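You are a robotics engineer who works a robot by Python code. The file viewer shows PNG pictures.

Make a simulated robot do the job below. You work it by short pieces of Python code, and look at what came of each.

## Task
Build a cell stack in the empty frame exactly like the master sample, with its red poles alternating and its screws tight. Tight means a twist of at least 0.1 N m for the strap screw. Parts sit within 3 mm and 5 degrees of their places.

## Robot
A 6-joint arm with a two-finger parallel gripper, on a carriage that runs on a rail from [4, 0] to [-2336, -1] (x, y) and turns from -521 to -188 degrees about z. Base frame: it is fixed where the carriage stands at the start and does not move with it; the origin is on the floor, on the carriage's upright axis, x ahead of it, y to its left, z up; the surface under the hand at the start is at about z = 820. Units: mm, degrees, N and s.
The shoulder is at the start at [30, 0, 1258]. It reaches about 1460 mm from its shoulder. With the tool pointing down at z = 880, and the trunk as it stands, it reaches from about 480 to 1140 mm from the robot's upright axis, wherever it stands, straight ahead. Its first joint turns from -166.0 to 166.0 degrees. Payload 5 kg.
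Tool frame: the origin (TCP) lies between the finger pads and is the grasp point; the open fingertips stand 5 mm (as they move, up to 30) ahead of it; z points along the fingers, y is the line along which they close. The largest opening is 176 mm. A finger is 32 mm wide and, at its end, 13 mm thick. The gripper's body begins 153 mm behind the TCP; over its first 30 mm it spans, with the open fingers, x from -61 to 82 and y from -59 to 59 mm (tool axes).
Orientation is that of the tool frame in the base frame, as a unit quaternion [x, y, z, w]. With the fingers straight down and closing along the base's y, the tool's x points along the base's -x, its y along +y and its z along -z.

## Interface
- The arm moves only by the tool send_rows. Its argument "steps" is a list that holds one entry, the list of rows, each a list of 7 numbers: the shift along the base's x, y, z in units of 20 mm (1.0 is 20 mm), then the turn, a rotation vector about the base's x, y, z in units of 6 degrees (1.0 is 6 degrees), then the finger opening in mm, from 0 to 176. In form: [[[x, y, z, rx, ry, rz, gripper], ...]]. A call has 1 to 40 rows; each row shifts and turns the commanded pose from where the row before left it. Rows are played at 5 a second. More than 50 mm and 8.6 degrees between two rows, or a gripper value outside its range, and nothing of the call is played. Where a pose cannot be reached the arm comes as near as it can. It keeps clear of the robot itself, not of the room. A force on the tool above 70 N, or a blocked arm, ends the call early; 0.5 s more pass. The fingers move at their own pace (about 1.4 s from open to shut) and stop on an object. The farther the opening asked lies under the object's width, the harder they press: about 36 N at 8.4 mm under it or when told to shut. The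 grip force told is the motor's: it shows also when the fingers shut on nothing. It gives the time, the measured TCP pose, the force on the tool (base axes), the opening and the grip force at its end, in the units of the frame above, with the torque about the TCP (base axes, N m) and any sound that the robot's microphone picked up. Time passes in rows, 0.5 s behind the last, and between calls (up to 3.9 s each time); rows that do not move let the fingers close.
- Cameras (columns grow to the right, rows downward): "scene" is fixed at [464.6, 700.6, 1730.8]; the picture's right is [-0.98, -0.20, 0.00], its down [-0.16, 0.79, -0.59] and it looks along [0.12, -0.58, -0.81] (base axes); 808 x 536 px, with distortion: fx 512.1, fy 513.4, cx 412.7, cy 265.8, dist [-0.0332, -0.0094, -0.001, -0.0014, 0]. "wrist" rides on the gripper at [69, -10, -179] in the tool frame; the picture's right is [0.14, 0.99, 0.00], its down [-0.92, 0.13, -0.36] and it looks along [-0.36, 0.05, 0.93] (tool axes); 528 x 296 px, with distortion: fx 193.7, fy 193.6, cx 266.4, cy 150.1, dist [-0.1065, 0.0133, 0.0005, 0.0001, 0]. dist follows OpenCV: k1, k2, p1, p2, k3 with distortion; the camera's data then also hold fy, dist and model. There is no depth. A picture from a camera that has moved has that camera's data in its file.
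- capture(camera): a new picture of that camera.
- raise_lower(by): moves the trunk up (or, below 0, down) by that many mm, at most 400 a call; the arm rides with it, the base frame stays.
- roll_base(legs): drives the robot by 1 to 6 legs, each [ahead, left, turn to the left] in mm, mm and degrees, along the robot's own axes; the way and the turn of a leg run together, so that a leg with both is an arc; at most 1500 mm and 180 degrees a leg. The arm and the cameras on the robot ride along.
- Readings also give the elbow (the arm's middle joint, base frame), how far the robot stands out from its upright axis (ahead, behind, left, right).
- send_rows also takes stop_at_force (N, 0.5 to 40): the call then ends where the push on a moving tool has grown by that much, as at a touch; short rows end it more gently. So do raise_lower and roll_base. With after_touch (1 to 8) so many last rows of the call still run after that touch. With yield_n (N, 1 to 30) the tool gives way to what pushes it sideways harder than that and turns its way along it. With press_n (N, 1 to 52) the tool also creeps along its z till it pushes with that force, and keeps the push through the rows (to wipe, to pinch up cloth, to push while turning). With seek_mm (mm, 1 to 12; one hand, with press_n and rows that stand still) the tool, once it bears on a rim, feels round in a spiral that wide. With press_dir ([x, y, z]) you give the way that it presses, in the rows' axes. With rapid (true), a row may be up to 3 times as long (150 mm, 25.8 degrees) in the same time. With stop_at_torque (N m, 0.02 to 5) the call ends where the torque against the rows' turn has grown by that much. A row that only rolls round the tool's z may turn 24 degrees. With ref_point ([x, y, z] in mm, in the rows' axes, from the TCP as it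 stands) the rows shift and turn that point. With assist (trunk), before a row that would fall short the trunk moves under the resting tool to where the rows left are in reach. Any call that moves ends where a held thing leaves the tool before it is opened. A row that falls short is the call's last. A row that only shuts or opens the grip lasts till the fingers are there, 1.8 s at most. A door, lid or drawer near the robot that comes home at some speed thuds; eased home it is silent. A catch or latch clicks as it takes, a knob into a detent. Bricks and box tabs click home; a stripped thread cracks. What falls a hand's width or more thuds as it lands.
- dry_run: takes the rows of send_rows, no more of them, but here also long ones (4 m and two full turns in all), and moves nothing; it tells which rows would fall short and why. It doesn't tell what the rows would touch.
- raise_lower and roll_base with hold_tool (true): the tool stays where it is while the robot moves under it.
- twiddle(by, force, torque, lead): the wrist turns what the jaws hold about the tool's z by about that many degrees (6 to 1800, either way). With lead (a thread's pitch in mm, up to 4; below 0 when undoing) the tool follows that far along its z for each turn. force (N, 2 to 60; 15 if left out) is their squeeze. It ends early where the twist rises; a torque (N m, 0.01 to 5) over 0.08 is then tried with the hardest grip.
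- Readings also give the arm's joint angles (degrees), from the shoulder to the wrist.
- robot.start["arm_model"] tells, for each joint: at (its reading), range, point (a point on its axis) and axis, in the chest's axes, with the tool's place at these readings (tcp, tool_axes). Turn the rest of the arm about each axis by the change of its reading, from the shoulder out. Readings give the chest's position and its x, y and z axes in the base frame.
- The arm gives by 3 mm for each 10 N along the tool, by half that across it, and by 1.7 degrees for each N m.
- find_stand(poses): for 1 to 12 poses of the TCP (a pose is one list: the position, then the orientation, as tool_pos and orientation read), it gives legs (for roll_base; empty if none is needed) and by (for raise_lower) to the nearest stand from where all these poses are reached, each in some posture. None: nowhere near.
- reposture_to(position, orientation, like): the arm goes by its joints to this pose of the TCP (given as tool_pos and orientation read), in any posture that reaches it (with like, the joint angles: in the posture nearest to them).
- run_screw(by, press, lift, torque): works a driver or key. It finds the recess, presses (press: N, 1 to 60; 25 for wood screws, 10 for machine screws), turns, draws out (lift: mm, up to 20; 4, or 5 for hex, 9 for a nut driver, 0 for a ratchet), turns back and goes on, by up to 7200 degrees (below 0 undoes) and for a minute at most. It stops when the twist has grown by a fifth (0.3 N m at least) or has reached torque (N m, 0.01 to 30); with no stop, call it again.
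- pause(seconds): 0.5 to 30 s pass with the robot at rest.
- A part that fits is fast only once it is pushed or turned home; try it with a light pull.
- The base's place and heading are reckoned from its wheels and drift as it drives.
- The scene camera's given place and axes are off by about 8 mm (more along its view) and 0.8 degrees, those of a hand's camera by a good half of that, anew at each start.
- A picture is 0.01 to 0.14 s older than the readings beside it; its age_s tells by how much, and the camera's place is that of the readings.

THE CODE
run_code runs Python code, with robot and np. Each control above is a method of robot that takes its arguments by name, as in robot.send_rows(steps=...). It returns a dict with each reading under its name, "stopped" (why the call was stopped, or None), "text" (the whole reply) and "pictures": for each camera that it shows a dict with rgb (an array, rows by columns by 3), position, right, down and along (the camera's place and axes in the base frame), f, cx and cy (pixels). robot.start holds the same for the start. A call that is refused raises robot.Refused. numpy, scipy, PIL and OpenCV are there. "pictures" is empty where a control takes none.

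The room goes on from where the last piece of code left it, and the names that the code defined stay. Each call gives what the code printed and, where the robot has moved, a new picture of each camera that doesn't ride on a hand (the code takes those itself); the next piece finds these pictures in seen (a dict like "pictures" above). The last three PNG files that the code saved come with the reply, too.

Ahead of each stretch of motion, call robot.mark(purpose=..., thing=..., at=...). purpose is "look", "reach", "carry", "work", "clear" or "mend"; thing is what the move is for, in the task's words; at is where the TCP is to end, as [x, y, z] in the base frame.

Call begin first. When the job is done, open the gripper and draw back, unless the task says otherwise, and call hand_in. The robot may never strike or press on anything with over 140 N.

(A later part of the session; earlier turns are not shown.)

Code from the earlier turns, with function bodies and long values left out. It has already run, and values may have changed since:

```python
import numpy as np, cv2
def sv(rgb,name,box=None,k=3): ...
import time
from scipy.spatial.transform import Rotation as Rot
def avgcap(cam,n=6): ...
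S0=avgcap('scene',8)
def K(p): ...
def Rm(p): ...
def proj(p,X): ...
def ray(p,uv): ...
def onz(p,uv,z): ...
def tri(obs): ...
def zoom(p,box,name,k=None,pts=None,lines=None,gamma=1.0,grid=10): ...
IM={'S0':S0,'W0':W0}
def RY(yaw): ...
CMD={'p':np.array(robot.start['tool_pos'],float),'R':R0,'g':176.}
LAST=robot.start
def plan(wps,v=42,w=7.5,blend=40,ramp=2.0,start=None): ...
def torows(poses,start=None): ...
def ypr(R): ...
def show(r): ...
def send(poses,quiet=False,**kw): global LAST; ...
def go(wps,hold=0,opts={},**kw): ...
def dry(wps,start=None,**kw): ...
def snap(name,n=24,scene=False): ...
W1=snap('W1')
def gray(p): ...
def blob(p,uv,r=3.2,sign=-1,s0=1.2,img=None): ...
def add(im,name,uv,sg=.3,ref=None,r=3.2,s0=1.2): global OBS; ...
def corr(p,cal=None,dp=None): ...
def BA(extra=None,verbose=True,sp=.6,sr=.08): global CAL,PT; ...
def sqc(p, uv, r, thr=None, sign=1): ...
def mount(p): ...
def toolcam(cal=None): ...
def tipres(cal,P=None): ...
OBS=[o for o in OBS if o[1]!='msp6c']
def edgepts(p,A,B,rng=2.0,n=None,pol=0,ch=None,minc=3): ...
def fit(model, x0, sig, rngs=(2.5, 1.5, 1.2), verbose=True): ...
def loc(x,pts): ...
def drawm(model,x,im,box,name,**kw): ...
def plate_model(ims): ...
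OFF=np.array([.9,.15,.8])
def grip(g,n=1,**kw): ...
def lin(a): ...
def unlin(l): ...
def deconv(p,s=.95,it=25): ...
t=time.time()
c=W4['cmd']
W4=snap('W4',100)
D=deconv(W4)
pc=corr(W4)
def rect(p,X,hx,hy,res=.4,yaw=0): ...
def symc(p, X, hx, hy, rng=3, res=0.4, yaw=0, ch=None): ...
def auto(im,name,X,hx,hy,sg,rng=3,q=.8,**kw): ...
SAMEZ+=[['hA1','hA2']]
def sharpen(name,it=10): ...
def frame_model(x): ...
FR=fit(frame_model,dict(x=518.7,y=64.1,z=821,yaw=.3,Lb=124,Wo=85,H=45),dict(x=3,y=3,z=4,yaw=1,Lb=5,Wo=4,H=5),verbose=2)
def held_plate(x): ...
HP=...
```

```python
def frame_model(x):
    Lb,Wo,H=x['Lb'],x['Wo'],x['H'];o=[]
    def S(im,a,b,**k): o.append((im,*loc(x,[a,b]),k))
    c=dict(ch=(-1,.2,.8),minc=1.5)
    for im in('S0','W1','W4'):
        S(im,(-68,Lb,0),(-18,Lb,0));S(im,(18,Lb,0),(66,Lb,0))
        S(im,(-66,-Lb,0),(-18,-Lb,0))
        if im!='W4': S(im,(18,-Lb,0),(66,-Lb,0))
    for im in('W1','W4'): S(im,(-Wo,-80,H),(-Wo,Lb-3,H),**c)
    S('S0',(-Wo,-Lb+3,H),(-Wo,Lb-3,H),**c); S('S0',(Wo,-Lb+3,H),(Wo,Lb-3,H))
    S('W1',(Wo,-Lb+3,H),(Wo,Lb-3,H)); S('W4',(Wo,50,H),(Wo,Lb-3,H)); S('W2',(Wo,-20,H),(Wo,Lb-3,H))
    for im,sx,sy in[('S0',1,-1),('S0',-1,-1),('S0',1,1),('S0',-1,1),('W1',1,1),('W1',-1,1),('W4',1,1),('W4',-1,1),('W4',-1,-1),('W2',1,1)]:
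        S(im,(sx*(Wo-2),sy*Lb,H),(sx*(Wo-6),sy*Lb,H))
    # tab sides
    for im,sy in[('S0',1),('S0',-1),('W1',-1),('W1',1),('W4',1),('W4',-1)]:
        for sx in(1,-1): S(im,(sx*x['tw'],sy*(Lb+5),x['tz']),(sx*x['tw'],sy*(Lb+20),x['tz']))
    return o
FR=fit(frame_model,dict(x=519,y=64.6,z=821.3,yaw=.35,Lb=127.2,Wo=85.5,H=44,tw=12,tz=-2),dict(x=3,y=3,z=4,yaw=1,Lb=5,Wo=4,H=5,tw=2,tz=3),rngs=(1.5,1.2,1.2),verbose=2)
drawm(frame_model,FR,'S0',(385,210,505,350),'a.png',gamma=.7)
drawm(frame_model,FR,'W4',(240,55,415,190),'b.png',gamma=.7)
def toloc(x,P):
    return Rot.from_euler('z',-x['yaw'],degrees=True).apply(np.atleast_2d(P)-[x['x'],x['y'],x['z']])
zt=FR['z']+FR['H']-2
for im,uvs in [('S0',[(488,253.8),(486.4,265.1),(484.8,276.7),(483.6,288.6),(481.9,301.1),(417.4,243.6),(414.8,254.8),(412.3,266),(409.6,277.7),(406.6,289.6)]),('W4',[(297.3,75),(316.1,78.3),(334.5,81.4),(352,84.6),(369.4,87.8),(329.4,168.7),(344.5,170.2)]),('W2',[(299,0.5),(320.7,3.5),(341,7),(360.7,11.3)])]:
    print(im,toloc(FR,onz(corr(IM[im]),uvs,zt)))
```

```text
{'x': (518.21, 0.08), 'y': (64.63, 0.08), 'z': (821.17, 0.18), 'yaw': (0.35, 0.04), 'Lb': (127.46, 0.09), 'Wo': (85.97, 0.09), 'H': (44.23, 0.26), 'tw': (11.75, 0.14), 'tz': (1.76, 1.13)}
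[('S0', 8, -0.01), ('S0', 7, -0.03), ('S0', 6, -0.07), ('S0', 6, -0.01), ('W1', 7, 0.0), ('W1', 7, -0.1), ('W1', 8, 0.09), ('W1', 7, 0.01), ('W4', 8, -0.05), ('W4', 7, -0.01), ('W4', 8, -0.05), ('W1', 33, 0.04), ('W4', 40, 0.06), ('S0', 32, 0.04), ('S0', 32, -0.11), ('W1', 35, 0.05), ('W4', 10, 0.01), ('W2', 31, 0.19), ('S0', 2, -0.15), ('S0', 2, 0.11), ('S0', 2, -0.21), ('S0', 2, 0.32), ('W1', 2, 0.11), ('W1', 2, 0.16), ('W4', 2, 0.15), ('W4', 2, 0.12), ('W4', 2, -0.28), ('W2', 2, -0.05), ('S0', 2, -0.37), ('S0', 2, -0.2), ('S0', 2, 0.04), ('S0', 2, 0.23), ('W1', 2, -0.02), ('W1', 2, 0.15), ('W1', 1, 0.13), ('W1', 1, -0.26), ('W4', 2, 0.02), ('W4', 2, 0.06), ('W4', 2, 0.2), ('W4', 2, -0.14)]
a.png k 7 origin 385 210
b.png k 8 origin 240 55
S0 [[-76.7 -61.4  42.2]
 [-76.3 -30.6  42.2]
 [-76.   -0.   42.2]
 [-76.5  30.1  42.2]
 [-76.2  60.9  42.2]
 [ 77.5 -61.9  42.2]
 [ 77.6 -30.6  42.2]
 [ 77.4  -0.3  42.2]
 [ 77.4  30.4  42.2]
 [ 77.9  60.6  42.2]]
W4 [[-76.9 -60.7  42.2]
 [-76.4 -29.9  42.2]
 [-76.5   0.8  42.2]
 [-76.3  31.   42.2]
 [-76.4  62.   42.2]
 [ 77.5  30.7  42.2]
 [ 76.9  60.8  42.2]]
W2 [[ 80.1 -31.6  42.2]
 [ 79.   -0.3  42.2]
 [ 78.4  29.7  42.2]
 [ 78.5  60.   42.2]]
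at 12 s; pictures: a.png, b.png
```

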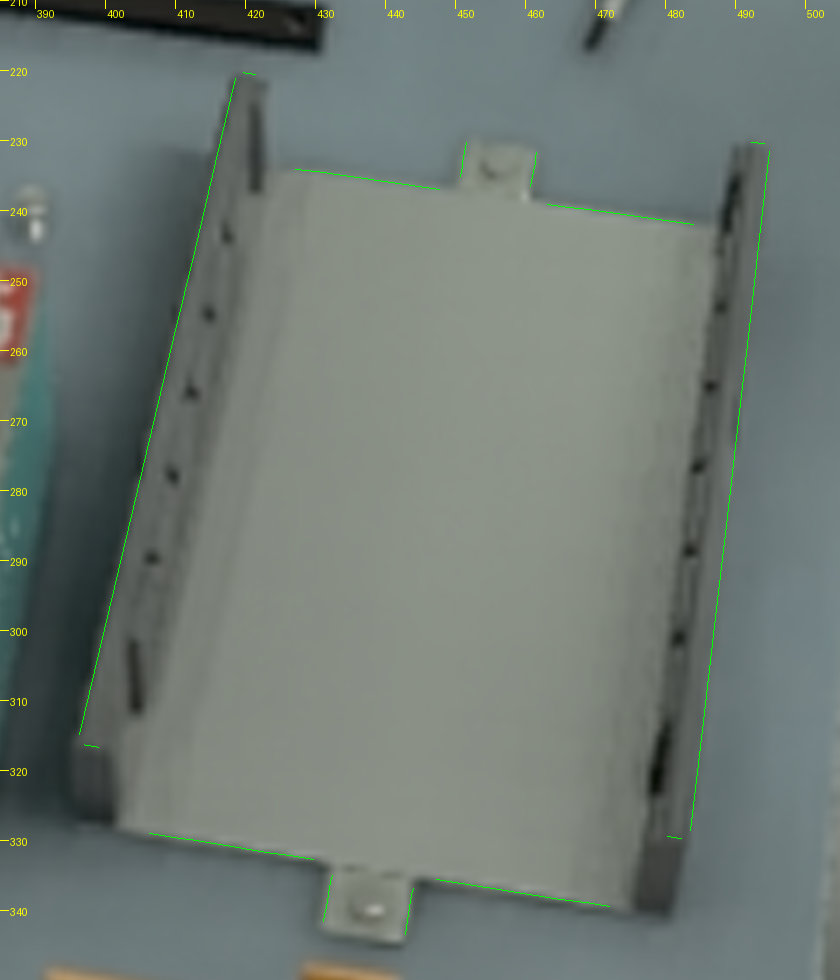

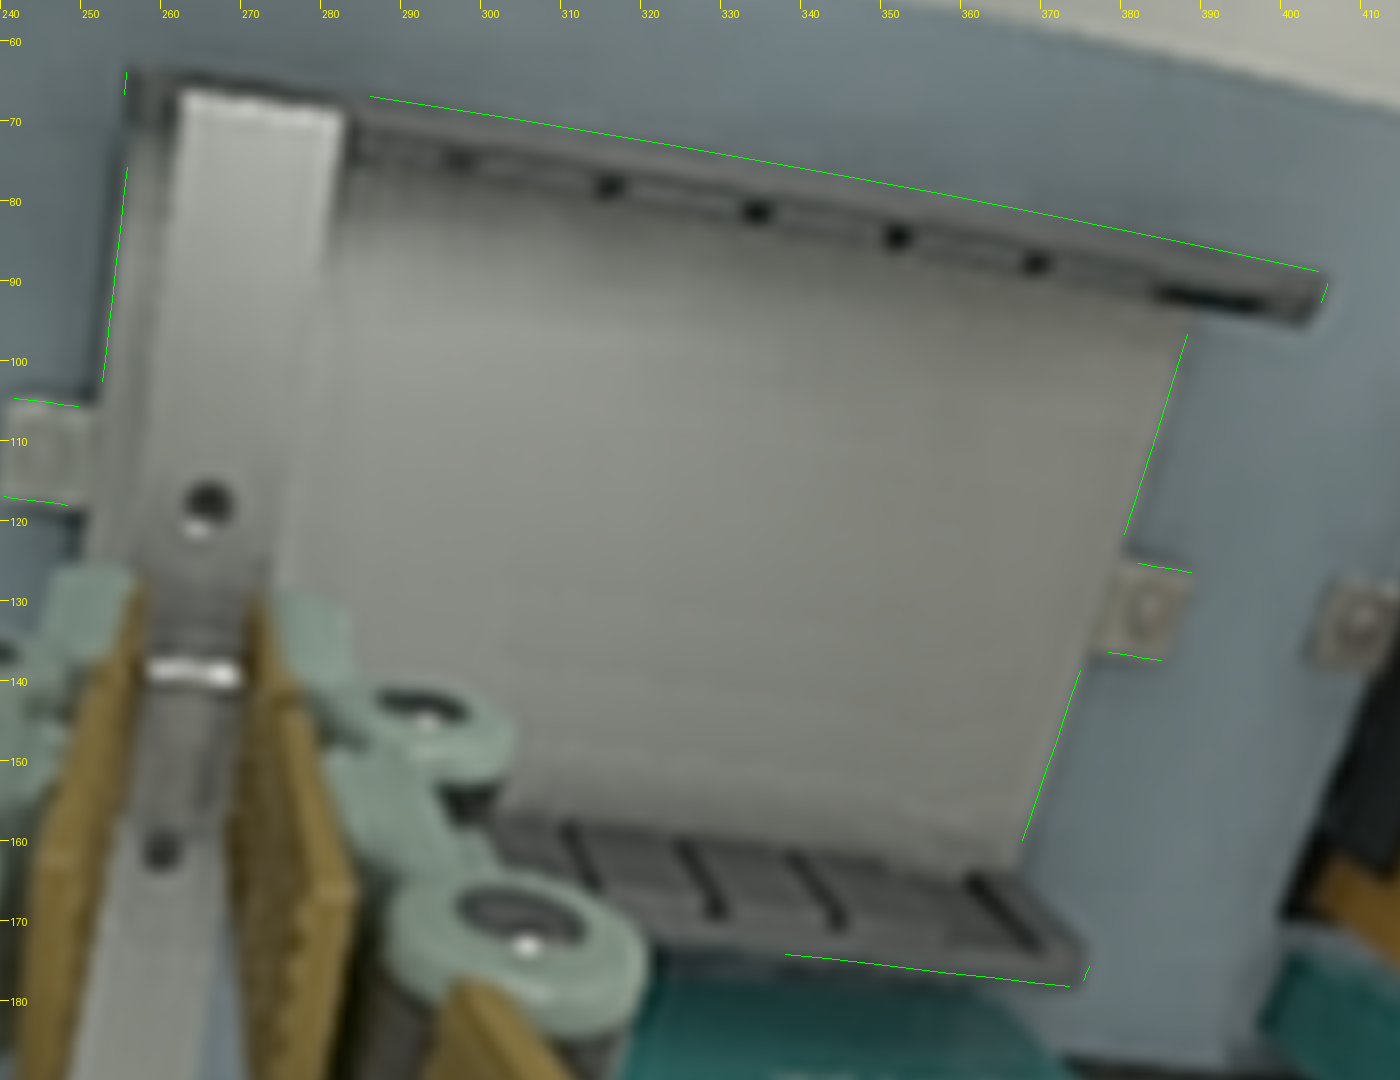

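```python
FR['x']=518.5
print(toloc(FR,onz(corr(W4),[(397.8,93),(369.8,173.8)],FR['z']+44)),toloc(FR,onz(corr(W4),[(384.3,91.5),(361.3,164.5)],FR['z'])))
print(toloc(FR,onz(corr(S0),[(421.3,224.3),(490.2,235)],FR['z']+44)),toloc(FR,onz(corr(S0),[(421.6,237.6),(404.6,312),(478.6,323.6)],FR['z'])))
p=CMD['p']+[-.35,.8,0]
r=go([(p+[0,0,-12],.3,0,4),(p+[0,0,-62],.3,0)],v=5,ramp=1,opts=dict(stop_at_force=3.5))
W5=snap('W5',16); W5['cmd']=(CMD['p'].copy(),CMD['R']); S5=snap('S5',4,True)
zoom(W5,(225,40,345,130),'a.png',k=10,gamma=.8)
zoom(S5,(405,175,510,275),'b.png',k=10,gamma=.8)
```

```text
[[-77.4 114.   44. ]
 [ 77.1 112.9  44. ]] [[-76.3 115.9   0. ]
 [ 77.7 116.3   0. ]]
[[  78.2 -116.7   44. ]
 [ -76.7 -113.2   44. ]] [[  76.8 -114.9    0. ]
 [  77.1   88.5    0. ]
 [ -77.1   88.6   -0. ]]
t 14.3 pos [518.9, -38.2, 983.4] yaw,lean [0.34, 0.11, 0.0] F [0.6, 0.2, -7.0] T [0.05, 0.06, -0.03] w 13.8 gf 35.5 stopped stopped in row 8: the force on the tool changed by as much as was asked; the commanded pose now lies on the row's line, as far along as the tool got | cmd [518.9, -38.2, 983.4]
  > joints allow a turn about the tool's z of: [180.0, -170.0]
  > stopped in row 8: the force on the tool changed by as much as was asked; the commanded pose now lies on the row's line, as far along as the tool got
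a.png k 10 origin 225 40
b.png k 10 origin 405 175
at 14 s; pictures: scene, a.png, b.png
```

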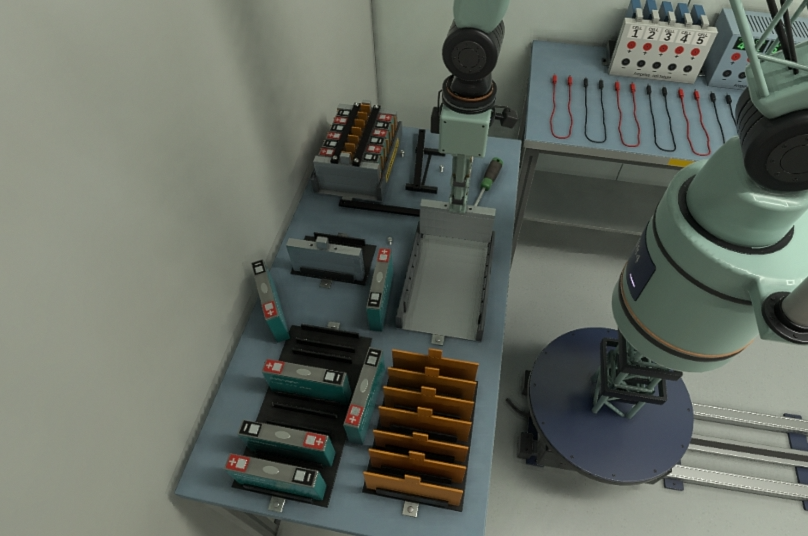

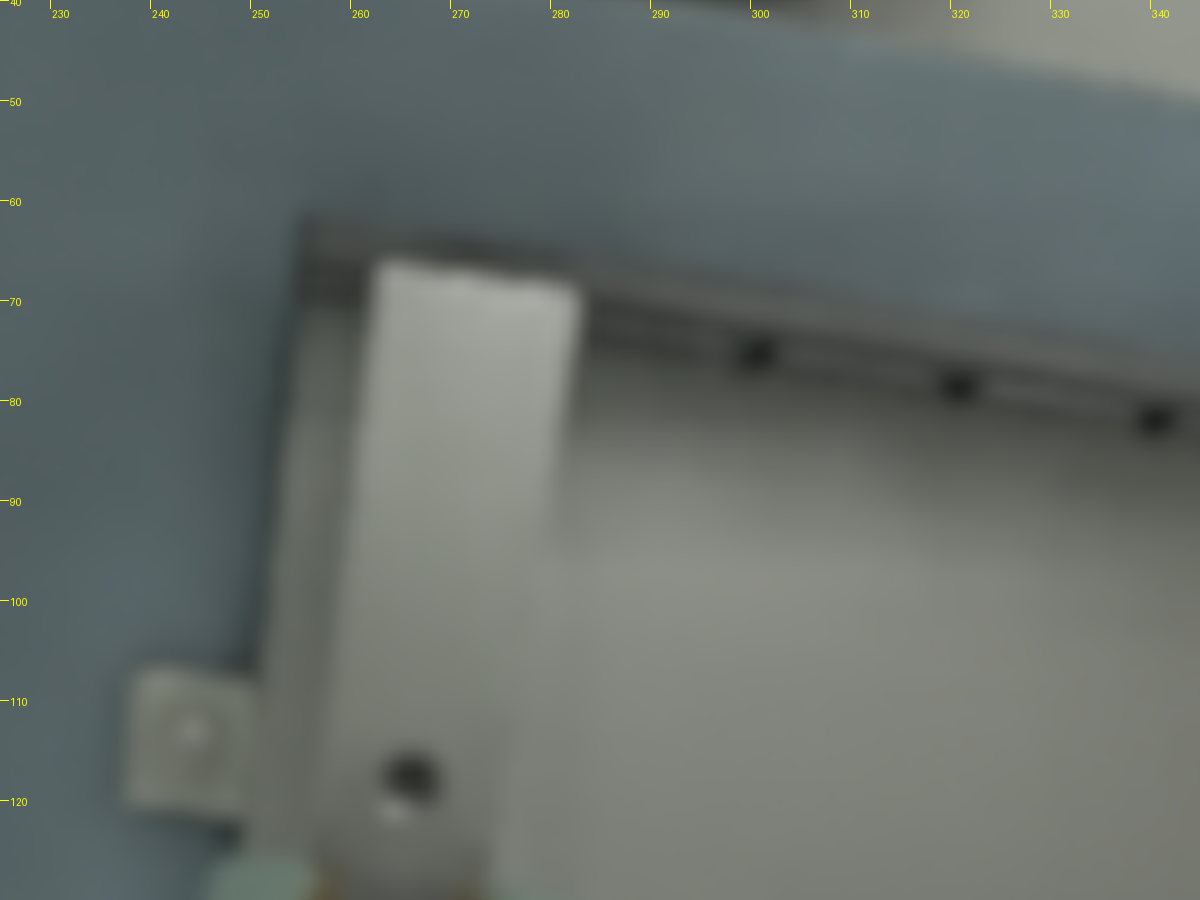

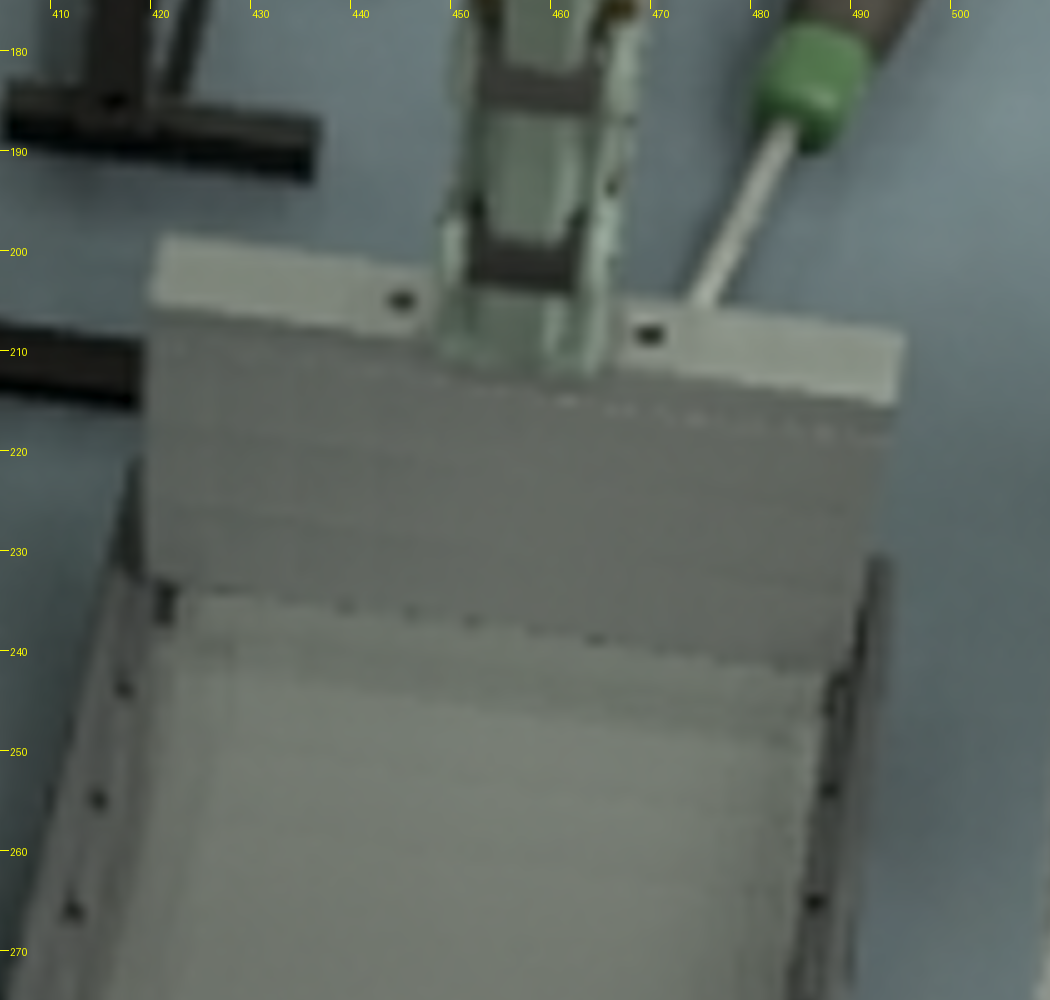

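```python
import re
def send(poses,quiet=False,**kw):
    global LAST
    for i in range(0,len(poses),40):
        ch=poses[i:i+40]; p0=CMD['p'].copy(); R0_=CMD['R']
        r=robot.send_rows(steps=[torows(ch)],**kw); LAST=r
        CMD['p'],CMD['R'],CMD['g']=ch[-1][0].copy(),ch[-1][1],ch[-1][2]
        m=re.search(r'stopped in row (\d+)',r['stopped'] or '')
        if m and "row's line" in r['stopped']:
            k=int(m.group(1))-1; P=[p0]+[c[0] for c in ch]; Q=[R0_]+[c[1] for c in ch]; X=np.array(r['tool_pos'])-OFF
            a,b=P[k],P[k+1]; d=b-a; f=((X-a)@d)/max(d@d,1e-9)
            CMD['p']=a+d*f; CMD['R']=Rot.from_rotvec((Q[k+1]*Q[k].inv()).as_rotvec()*np.clip(f,0,1))*Q[k]; CMD['g']=ch[k][2]; break
        elif r['stopped'] or any(k in kw for k in('yield_n','press_n')):
            CMD['p']=np.array(r['tool_pos'],float)-OFF; CMD['R']=Rot.from_quat(r['orientation'])
            if r['stopped']: break
    LOG.append((CMD['p'].copy(),np.array(r['tool_pos']),np.array(r['force']),r['stopped']))
    if not quiet: show(r)
    return r
LOG=[]
def show(r):
    mf=r.get('mean force')
    print('t',r['clock'],'pos',r['tool_pos'],'yaw,lean',ypr(Rot.from_quat(r['orientation'])).tolist(),'F',r['force'] if mf is None else ('mean',mf),'T',r['torque'],'w',r['width'],'gf',r['gripper_force'],'| pos-cmd',np.round(r['tool_pos']-CMD['p'],1).tolist())
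    for l in r['text'].split('\n'):
        if l.split(':')[0] not in ('clock','tool_pos','orientation','force','torque','width','gripper_force','joint angles','elbow','trunk travel left (down, up)','robot x, y, heading','stands out','chest position','chest axes','mean force',"joints allow a turn about the tool's z of"): print('  >',l)
CMD['p']=np.array([p[0],p[1],983.4+.5]); CMD['R']=RY(.3)
Sc=corr(S0)
h=[blob(S5,uv,2.4,-1,.9) for uv in[(469.9,208.4),(445.1,205)]]
for z in (950.8,951.3,951.8): print(z,toloc(FR,onz(Sc,h,z)).mean(0))
print(W5['position'],W4['position'])
p=CMD['p'].copy()
r=go([(p+[0,-.5,-30],.3,0,4),(p+[0,-.6,-44],.3,0,0,2.5)],v=5,ramp=1,opts=dict(stop_at_force=5))
S6=snap('S6',4,True); W6=snap('W6',16)
h=[blob(S6,uv,2.4,-1,.9) for uv in proj(Sc,loc(FR,[(-26,-103,91),(26,-103,91)]))]
for z in (912,913): print(z,toloc(FR,onz(Sc,h,z)))
zoom(S6,(405,185,510,275),'b.png',k=10,gamma=.8)
```

```text
950.8 [   0.2 -103.4  129.6]
951.3 [   0.2 -103.   130.1]
951.8 [   0.2 -102.5  130.6]
[ 449.6  -48.4 1164.2] [ 451.   -49.3 1190.5]
t 17.4 pos [518.7, -38.7, 945.3] yaw,lean [0.34, -0.0, 0.11] F [0.4, 0.7, -4.1] T [0.03, 0.37, -0.04] w 13.8 gf 35.5 | pos-cmd [1.4, 0.6, 0.8]
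  > stopped in row 13: the force on the tool changed by as much as was asked; the commanded pose now lies on the row's line, as far along as the tool got
912 [[ -25.8 -103.    90.8]
 [  26.1 -103.4   90.8]]
913 [[ -25.8 -102.1   91.8]
 [  26.1 -102.5   91.8]]
b.png k 10 origin 405 185
at 17 s; pictures: scene, b.png
```

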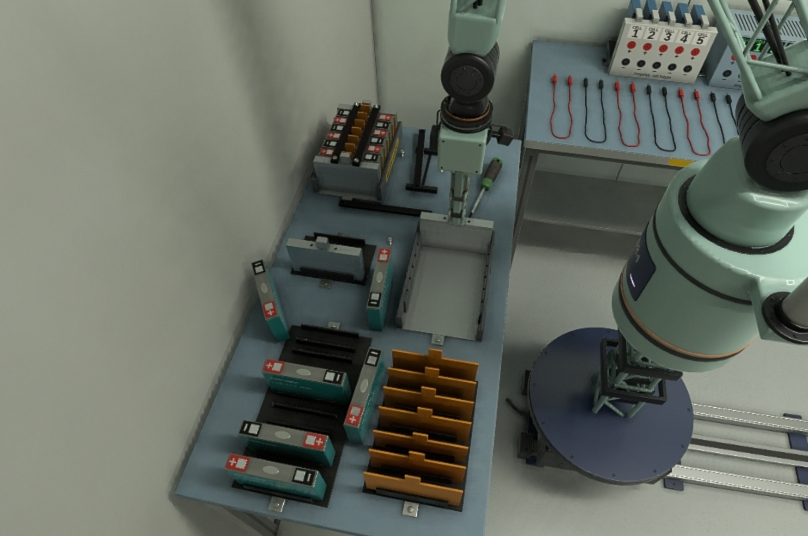

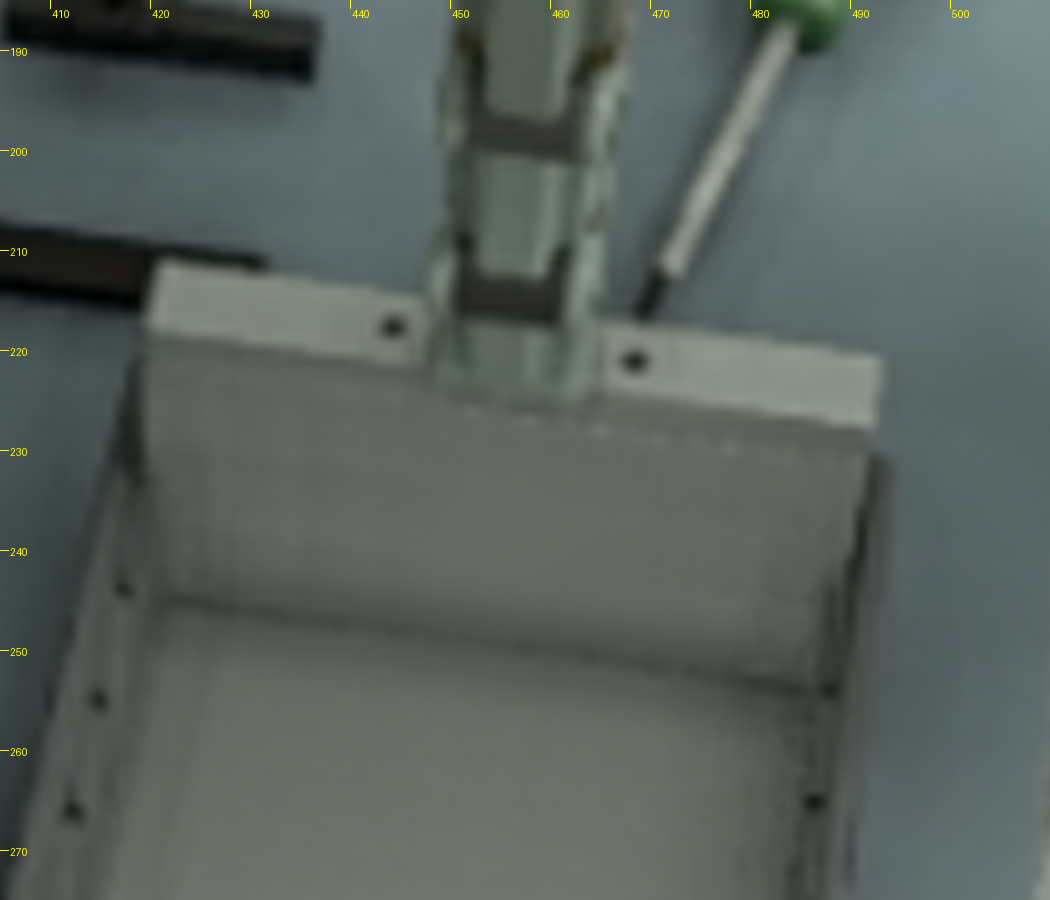

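```python
zoom(W4,(395,85,528,210),'a.png',k=9,gamma=.8)
zoom(W1,(415,45,528,160),'b.png',k=9,gamma=.8)
ends=[((391.7,349.2),(478.3,363.5)),((387.5,367.6),(476,382)),((382.6,386.2),(473.7,401.7)),((378,406.3),(471.2,422.2)),((372.6,430),(468,446.8)),((368,448.9),(465.7,466.3)),((362.7,472),(462.7,490.3))]
tabs=[(434.9,349),(431.6,367.6),(428,387),(424.5,407.8),(419.9,433.2),(416.3,452.3),(412,475.7)]
for e,t_ in zip(ends,tabs):
    print(onz(Sc,e,906).ravel(),np.linalg.norm(np.diff(onz(Sc,e,906),axis=0)).round(1),onz(Sc,[t_],932))
```

```text
a.png k 9 origin 395 85
b.png k 9 origin 415 45
[590.7 284.7 906.  434.8 283.9 906. ] 155.9 [[513.2 283.4 932. ]]
[590.3 321.2 906.  434.7 319.3 906. ] 155.6 [[513.  319.1 932. ]]
[591.1 356.6 906.  434.3 355.3 906. ] 156.8 [[513.  354.7 932. ]]
[590.7 392.9 906.  434.1 391.  906. ] 156.6 [[512.4 390.9 932. ]]
[590.2 433.6 906.  434.1 431.8 906. ] 156.1 [[512.2 433.  932. ]]
[590.3 464.7 906.  433.7 462.6 906. ] 156.6 [[512.3 463.2 932. ]]
[589.9 500.9 906.  433.5 498.8 906. ] 156.4 [[512.2 498.4 932. ]]
at 17 s; pictures: a.png, b.png
```

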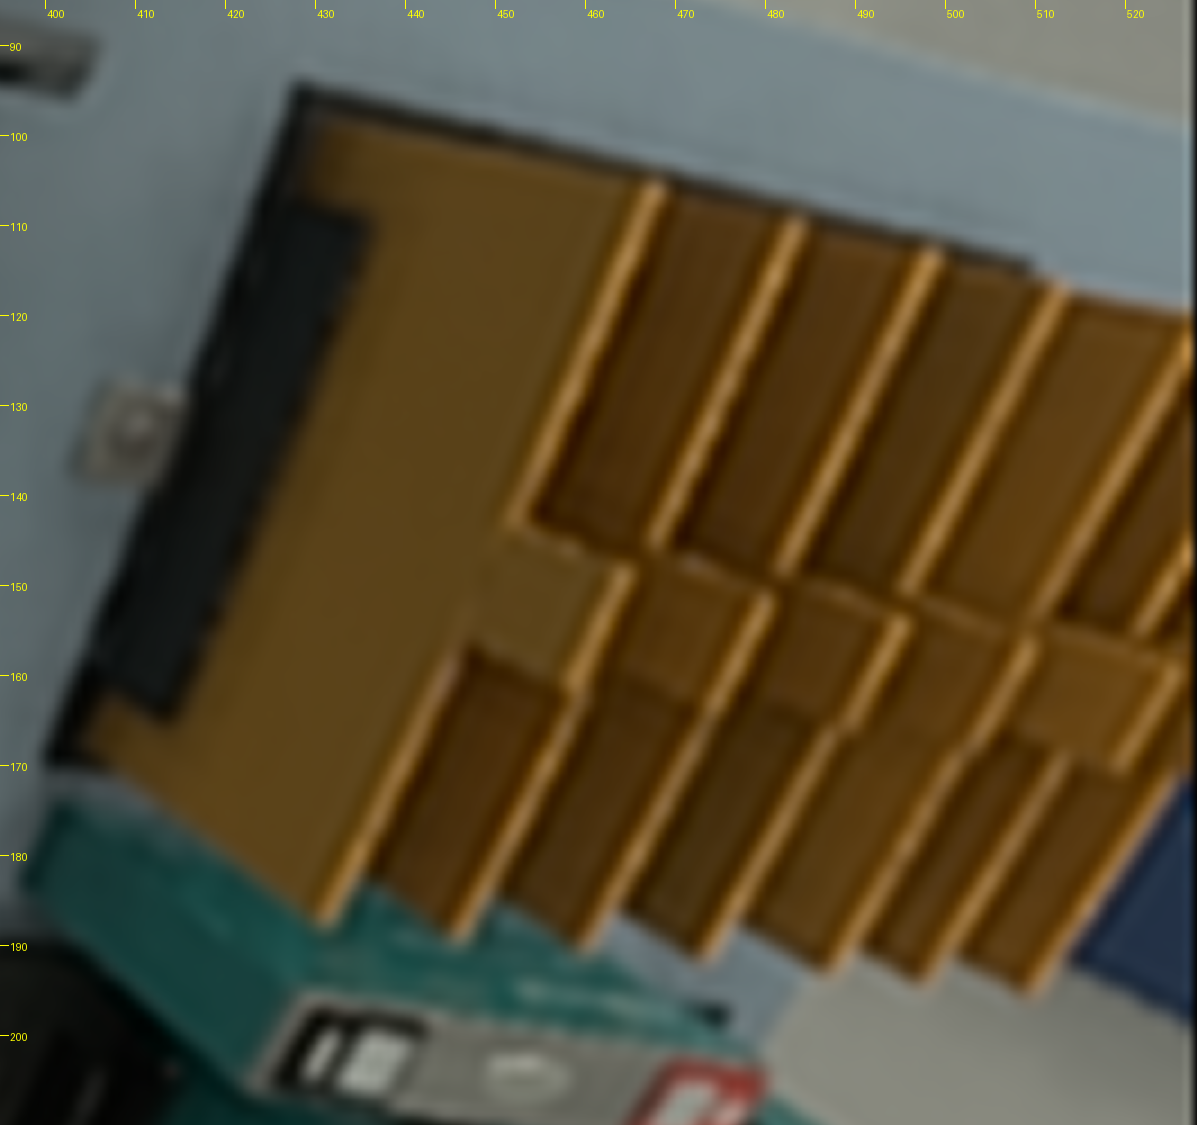

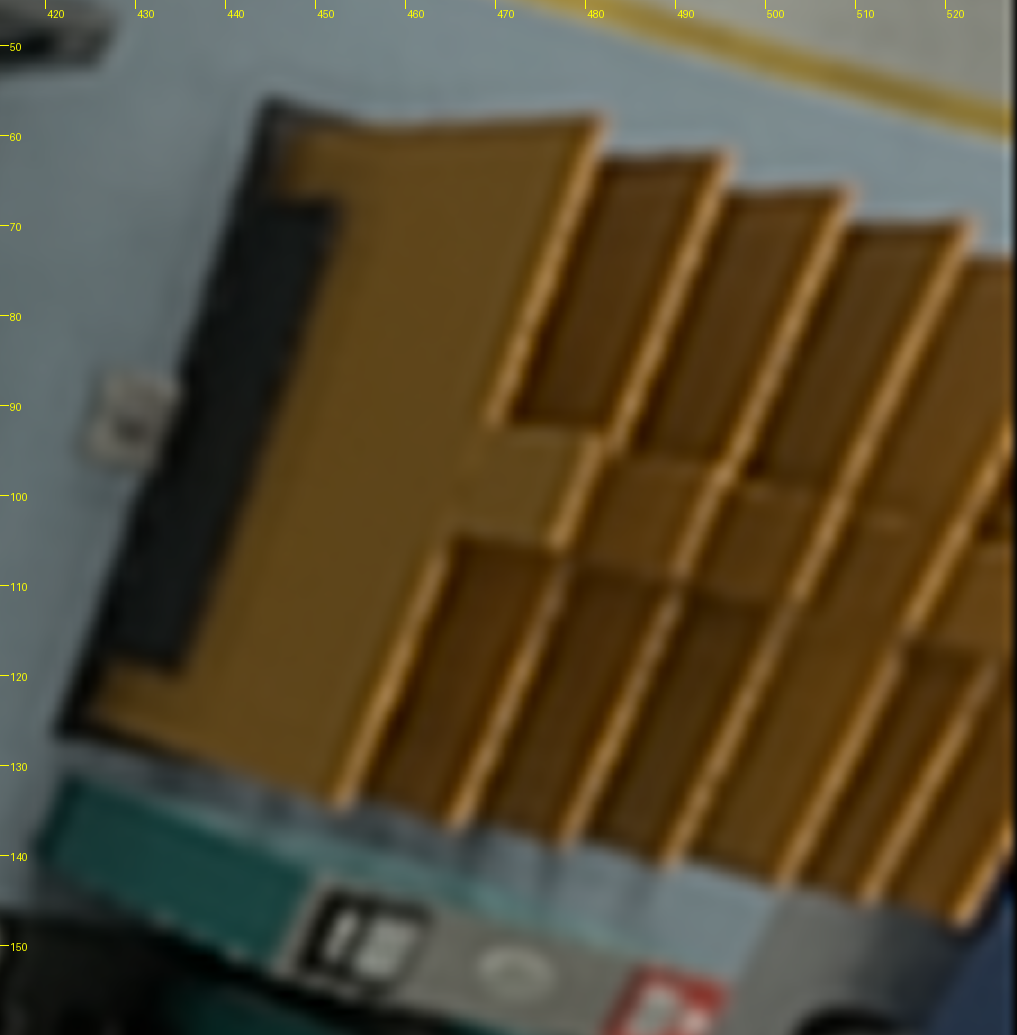

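```python
w4n=[(468,105),(483.8,109),(499,112.7),(513,116.5)]; w4f=[(430.6,188),(445.3,189.7),(459,191),(472.7,192.3),(486,193.3),(496.7,194.3),(509,195.7)]
w1n=[(481.6,57.8),(495.6,61.7),(509,65.7),(522.3,69.2)]; w1f=[(452.7,134.7),(465.3,137),(477.3,139.3),(489,141.5),(501.7,143.7),(511,145.7),(521.5,148)]
w4t=[(461.3,154.5),(477,157.3),(492,159.5),(506.5,162),(522.3,164.6)]
for i in range(7):
    add('S0','spf%d'%i,ends[i][0],.35);add('W4','spf%d'%i,w4f[i],.4);add('W1','spf%d'%i,w1f[i],.4)
    if i<4: add('S0','spn%d'%i,ends[i][1],.35);add('W4','spn%d'%i,w4n[i],.4);add('W1','spn%d'%i,w1n[i],.4)
    if i<5: add('S0','spt%d'%i,tabs[i],.3);add('W4','spt%d'%i,w4t[i],.4)
for k in sorted({o[1] for o in OBS if o[1][:2]=='sp'}):
    print(k,*tri([(corr(IM[o[0]]),o[2:4]) for o in OBS if o[1]==k]))
```

```text
spf0 [590.7 284.2 905. ] [array([ 0.1, -0. ]), array([ 0.2, -0.1]), array([-0.2,  0.1])]
spf1 [590.7 320.3 904.6] [array([-0. , -0.1]), array([ 0.3, -0.3]), array([-0.2,  0.2])]
spf2 [590.8 355.9 904.5] [array([0.3, 0. ]), array([ 0.4, -0. ]), array([-0.4,  0.3])]
spf3 [590.4 392.4 904.8] [array([0.2, 0. ]), array([ 0.2, -0. ]), array([-0.3,  0.2])]
spf4 [590. 433. 904.] [array([0.3, 0. ]), array([0.8, 0.1]), array([-0.8,  0.2])]
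spf5 [590.  464.3 904.3] [array([0.3, 0.1]), array([0.6, 0.3]), array([-0.7,  0. ])]
spf6 [590.1 500.7 904.6] [array([0. , 0.1]), array([0.3, 0.3]), array([-0.3, -0.2])]
spn0 [435.  283.4 904.8] [array([-0.1,  0. ]), array([-0.3,  0. ]), array([ 0.3, -0.1])]
spn1 [434.7 318.9 905.2] [array([-0., -0.]), array([-0.2, -0.1]), array([0.2, 0. ])]
spn2 [434.4 355.  905.2] [array([-0.1,  0. ]), array([-0.4, -0. ]), array([ 0.4, -0.1])]
spn3 [434.3 390.6 905. ] [array([-0.2, -0. ]), array([-0.2, -0.3]), array([0.3, 0.1])]
spt0 [512.7 282.8 930.6] [array([0.3, 0.1]), array([-0.1,  0.3])]
spt1 [512.7 318.5 930.7] [array([0.2, 0.1]), array([-0.1,  0.2])]
spt2 [512.3 354.2 930.8] [array([0.4, 0.1]), array([-0.2,  0.4])]
spt3 [512.  390.6 931. ] [array([0.3, 0.1]), array([-0.1,  0.3])]
spt4 [511.9 432.5 930.5] [array([0.3, 0.1]), array([-0.1,  0.2])]
at 17 s; pictures: none, as the robot has not moved
```

```python
OFF=np.array([1.4,.55,.4])
def C(p): return np.array(p,float)-OFF
SPY=[285.6,321.4,357.2,393.3,429.5,465.5,501.2]; SPX=[512.8,512.7,512.5,512.3,512.1,512.,511.9]
robot.mark(purpose='clear',thing='end plate',at=[519,-39,985])
p=CMD['p'].copy()
r=send([(p+[0,0,-1],CMD['R'],0),(p+[0,0,-1],CMD['R'],28)],quiet=True)
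tgt=[SPX[0],SPY[0],930.7+30-11]
robot.mark(purpose='reach',thing='spacer',at=tgt)
r=go([(p+[0,0,50],.35,28,22,22),(C([tgt[0],tgt[1],995]),.35,20,28),(C(tgt),.35,20,0,16)],v=42)
r=grip(0,2)
W7=snap('W7'); S7=snap('S7',4,True)
zoom(W7,(200,40,340,230),'a.png',k=6,gamma=.8)
zoom(S7,(380,190,510,400),'b.png',k=6,gamma=.8)
```

```text
t 21.5 pos [513.8, 283.4, 948.3] yaw,lean [0.46, 0.0, 0.0] F [0.1, -0.4, -0.5] T [0.07, -0.05, 0.0] w 20.3 gf 0.2 | pos-cmd [2.4, -1.7, -1.0]
t 22.4 pos [513.8, 283.5, 948.1] yaw,lean [0.23, 0.0, 0.0] F ('mean', [-0.08, 0.48, 0.12]) T [0.11, 0.0, -0.06] w 2.7 gf 30.3 | pos-cmd [2.4, -1.6, -1.2]
a.png k 6 origin 200 40
b.png k 6 origin 380 190
at 22 s; pictures: scene, a.png, b.png
```

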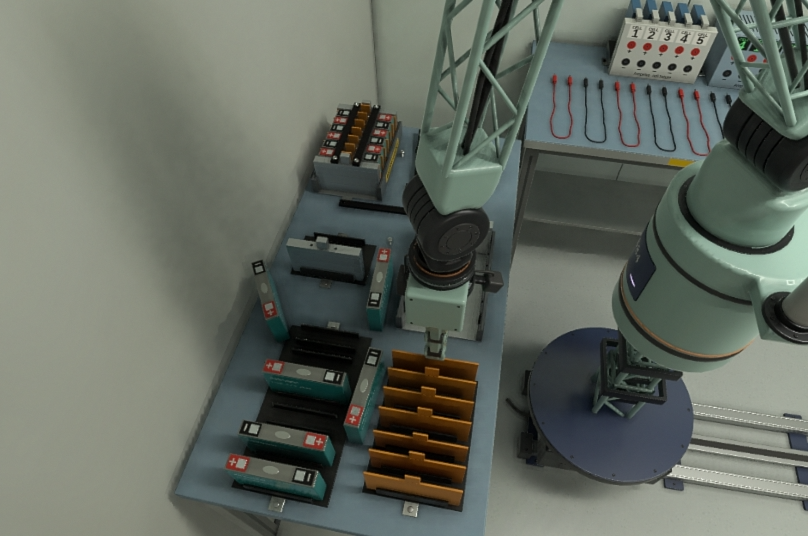

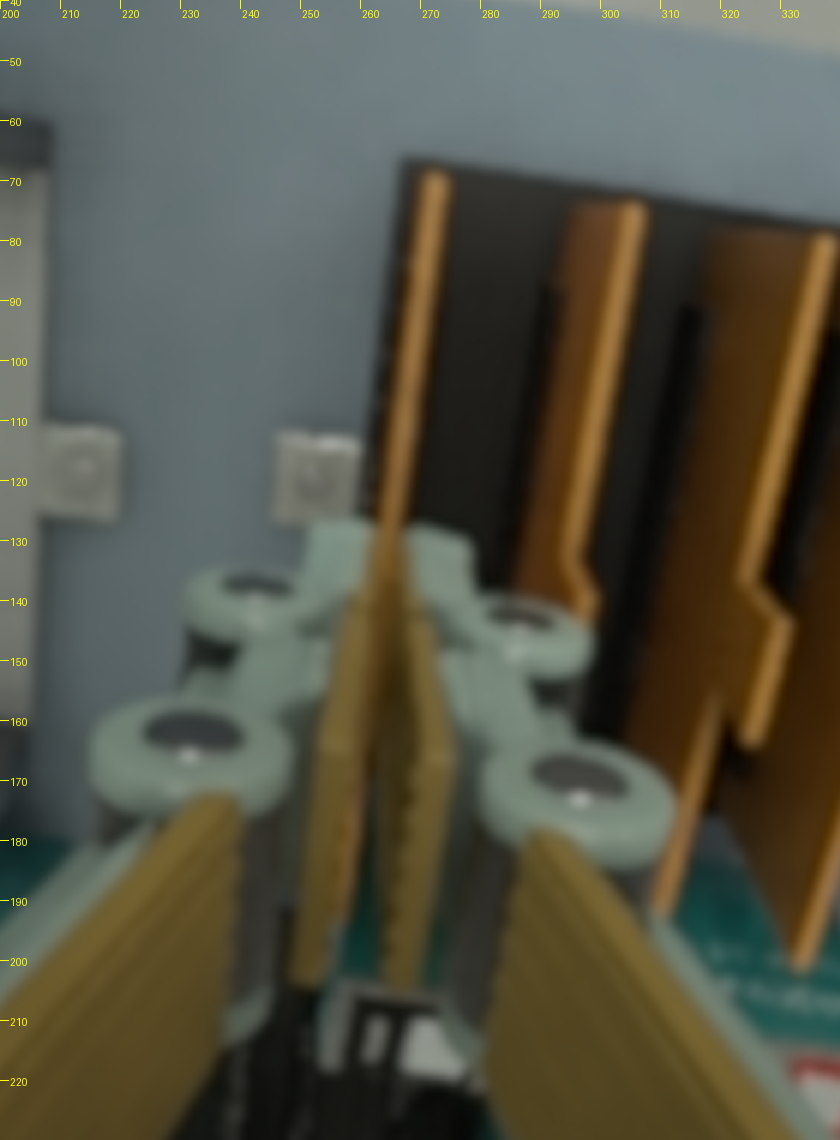

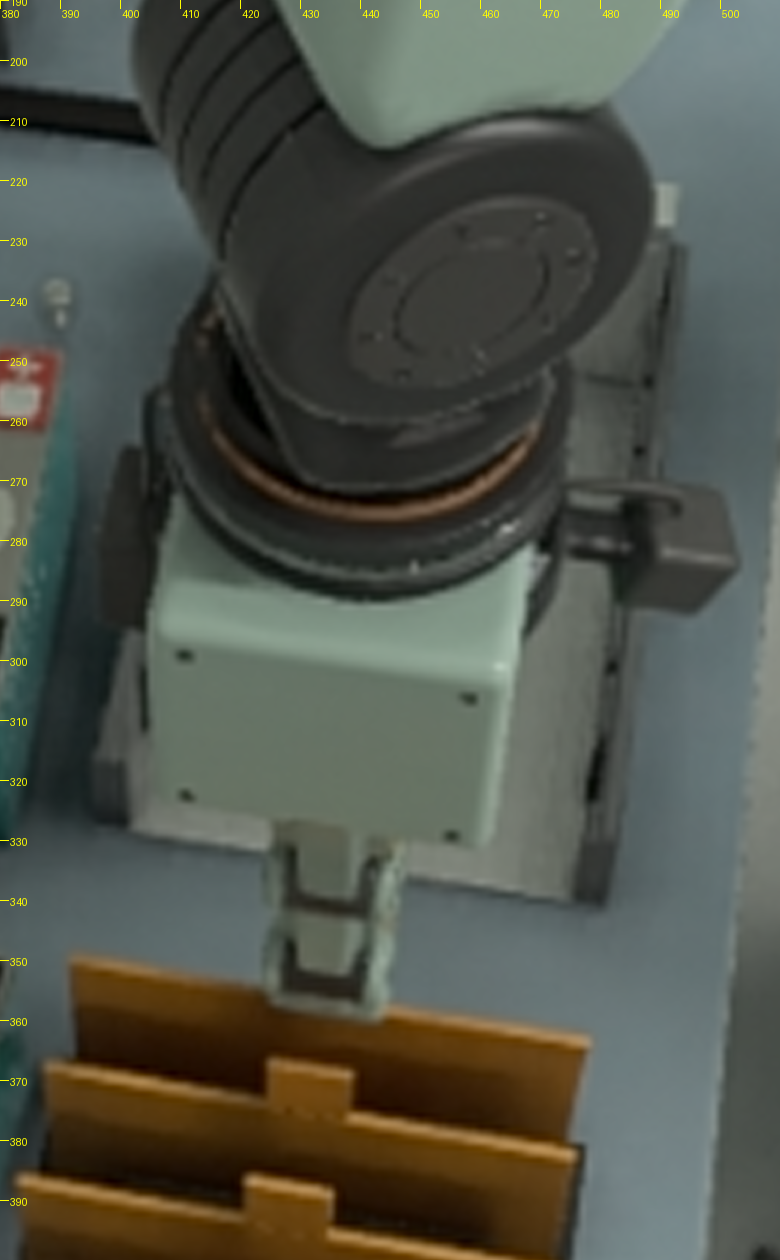

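```python
def FW(x,y,z): return loc(FR,[(x,y,z-FR['z'])])[0]
robot.mark(purpose='carry',thing='spacer',at=FW(0,-91.5,968).round().tolist())
p=CMD['p'].copy()
r=go([(p+[0,0,66],None,0,24,24),(C(FW(0,-40,1012)),.35,0,30),(C(FW(0,-87.5,1004)),.35,0,0,22)],hold=2,v=42)
W8=snap('W8',40); S8=snap('S8',6,True); sharpen('W8'); print(W8['position'])
zoom(W8,(225,45,365,200),'a.png',k=8,gamma=.8)
zoom(S8,(405,180,510,275),'b.png',k=11,gamma=.8)
```

```text
t 25.5 pos [520.6, -23.5, 1002.8] yaw,lean [0.34, -0.11, -0.0] F ('mean', [-0.2, -0.43, -0.29]) T [-0.03, 0.01, -0.02] w 2.7 gf 30.2 | pos-cmd [3.0, -0.1, -0.8]
[ 451.5  -35.2 1181.6]
a.png k 8 origin 225 45
b.png k 11 origin 405 180
at 26 s; pictures: scene, a.png, b.png
```

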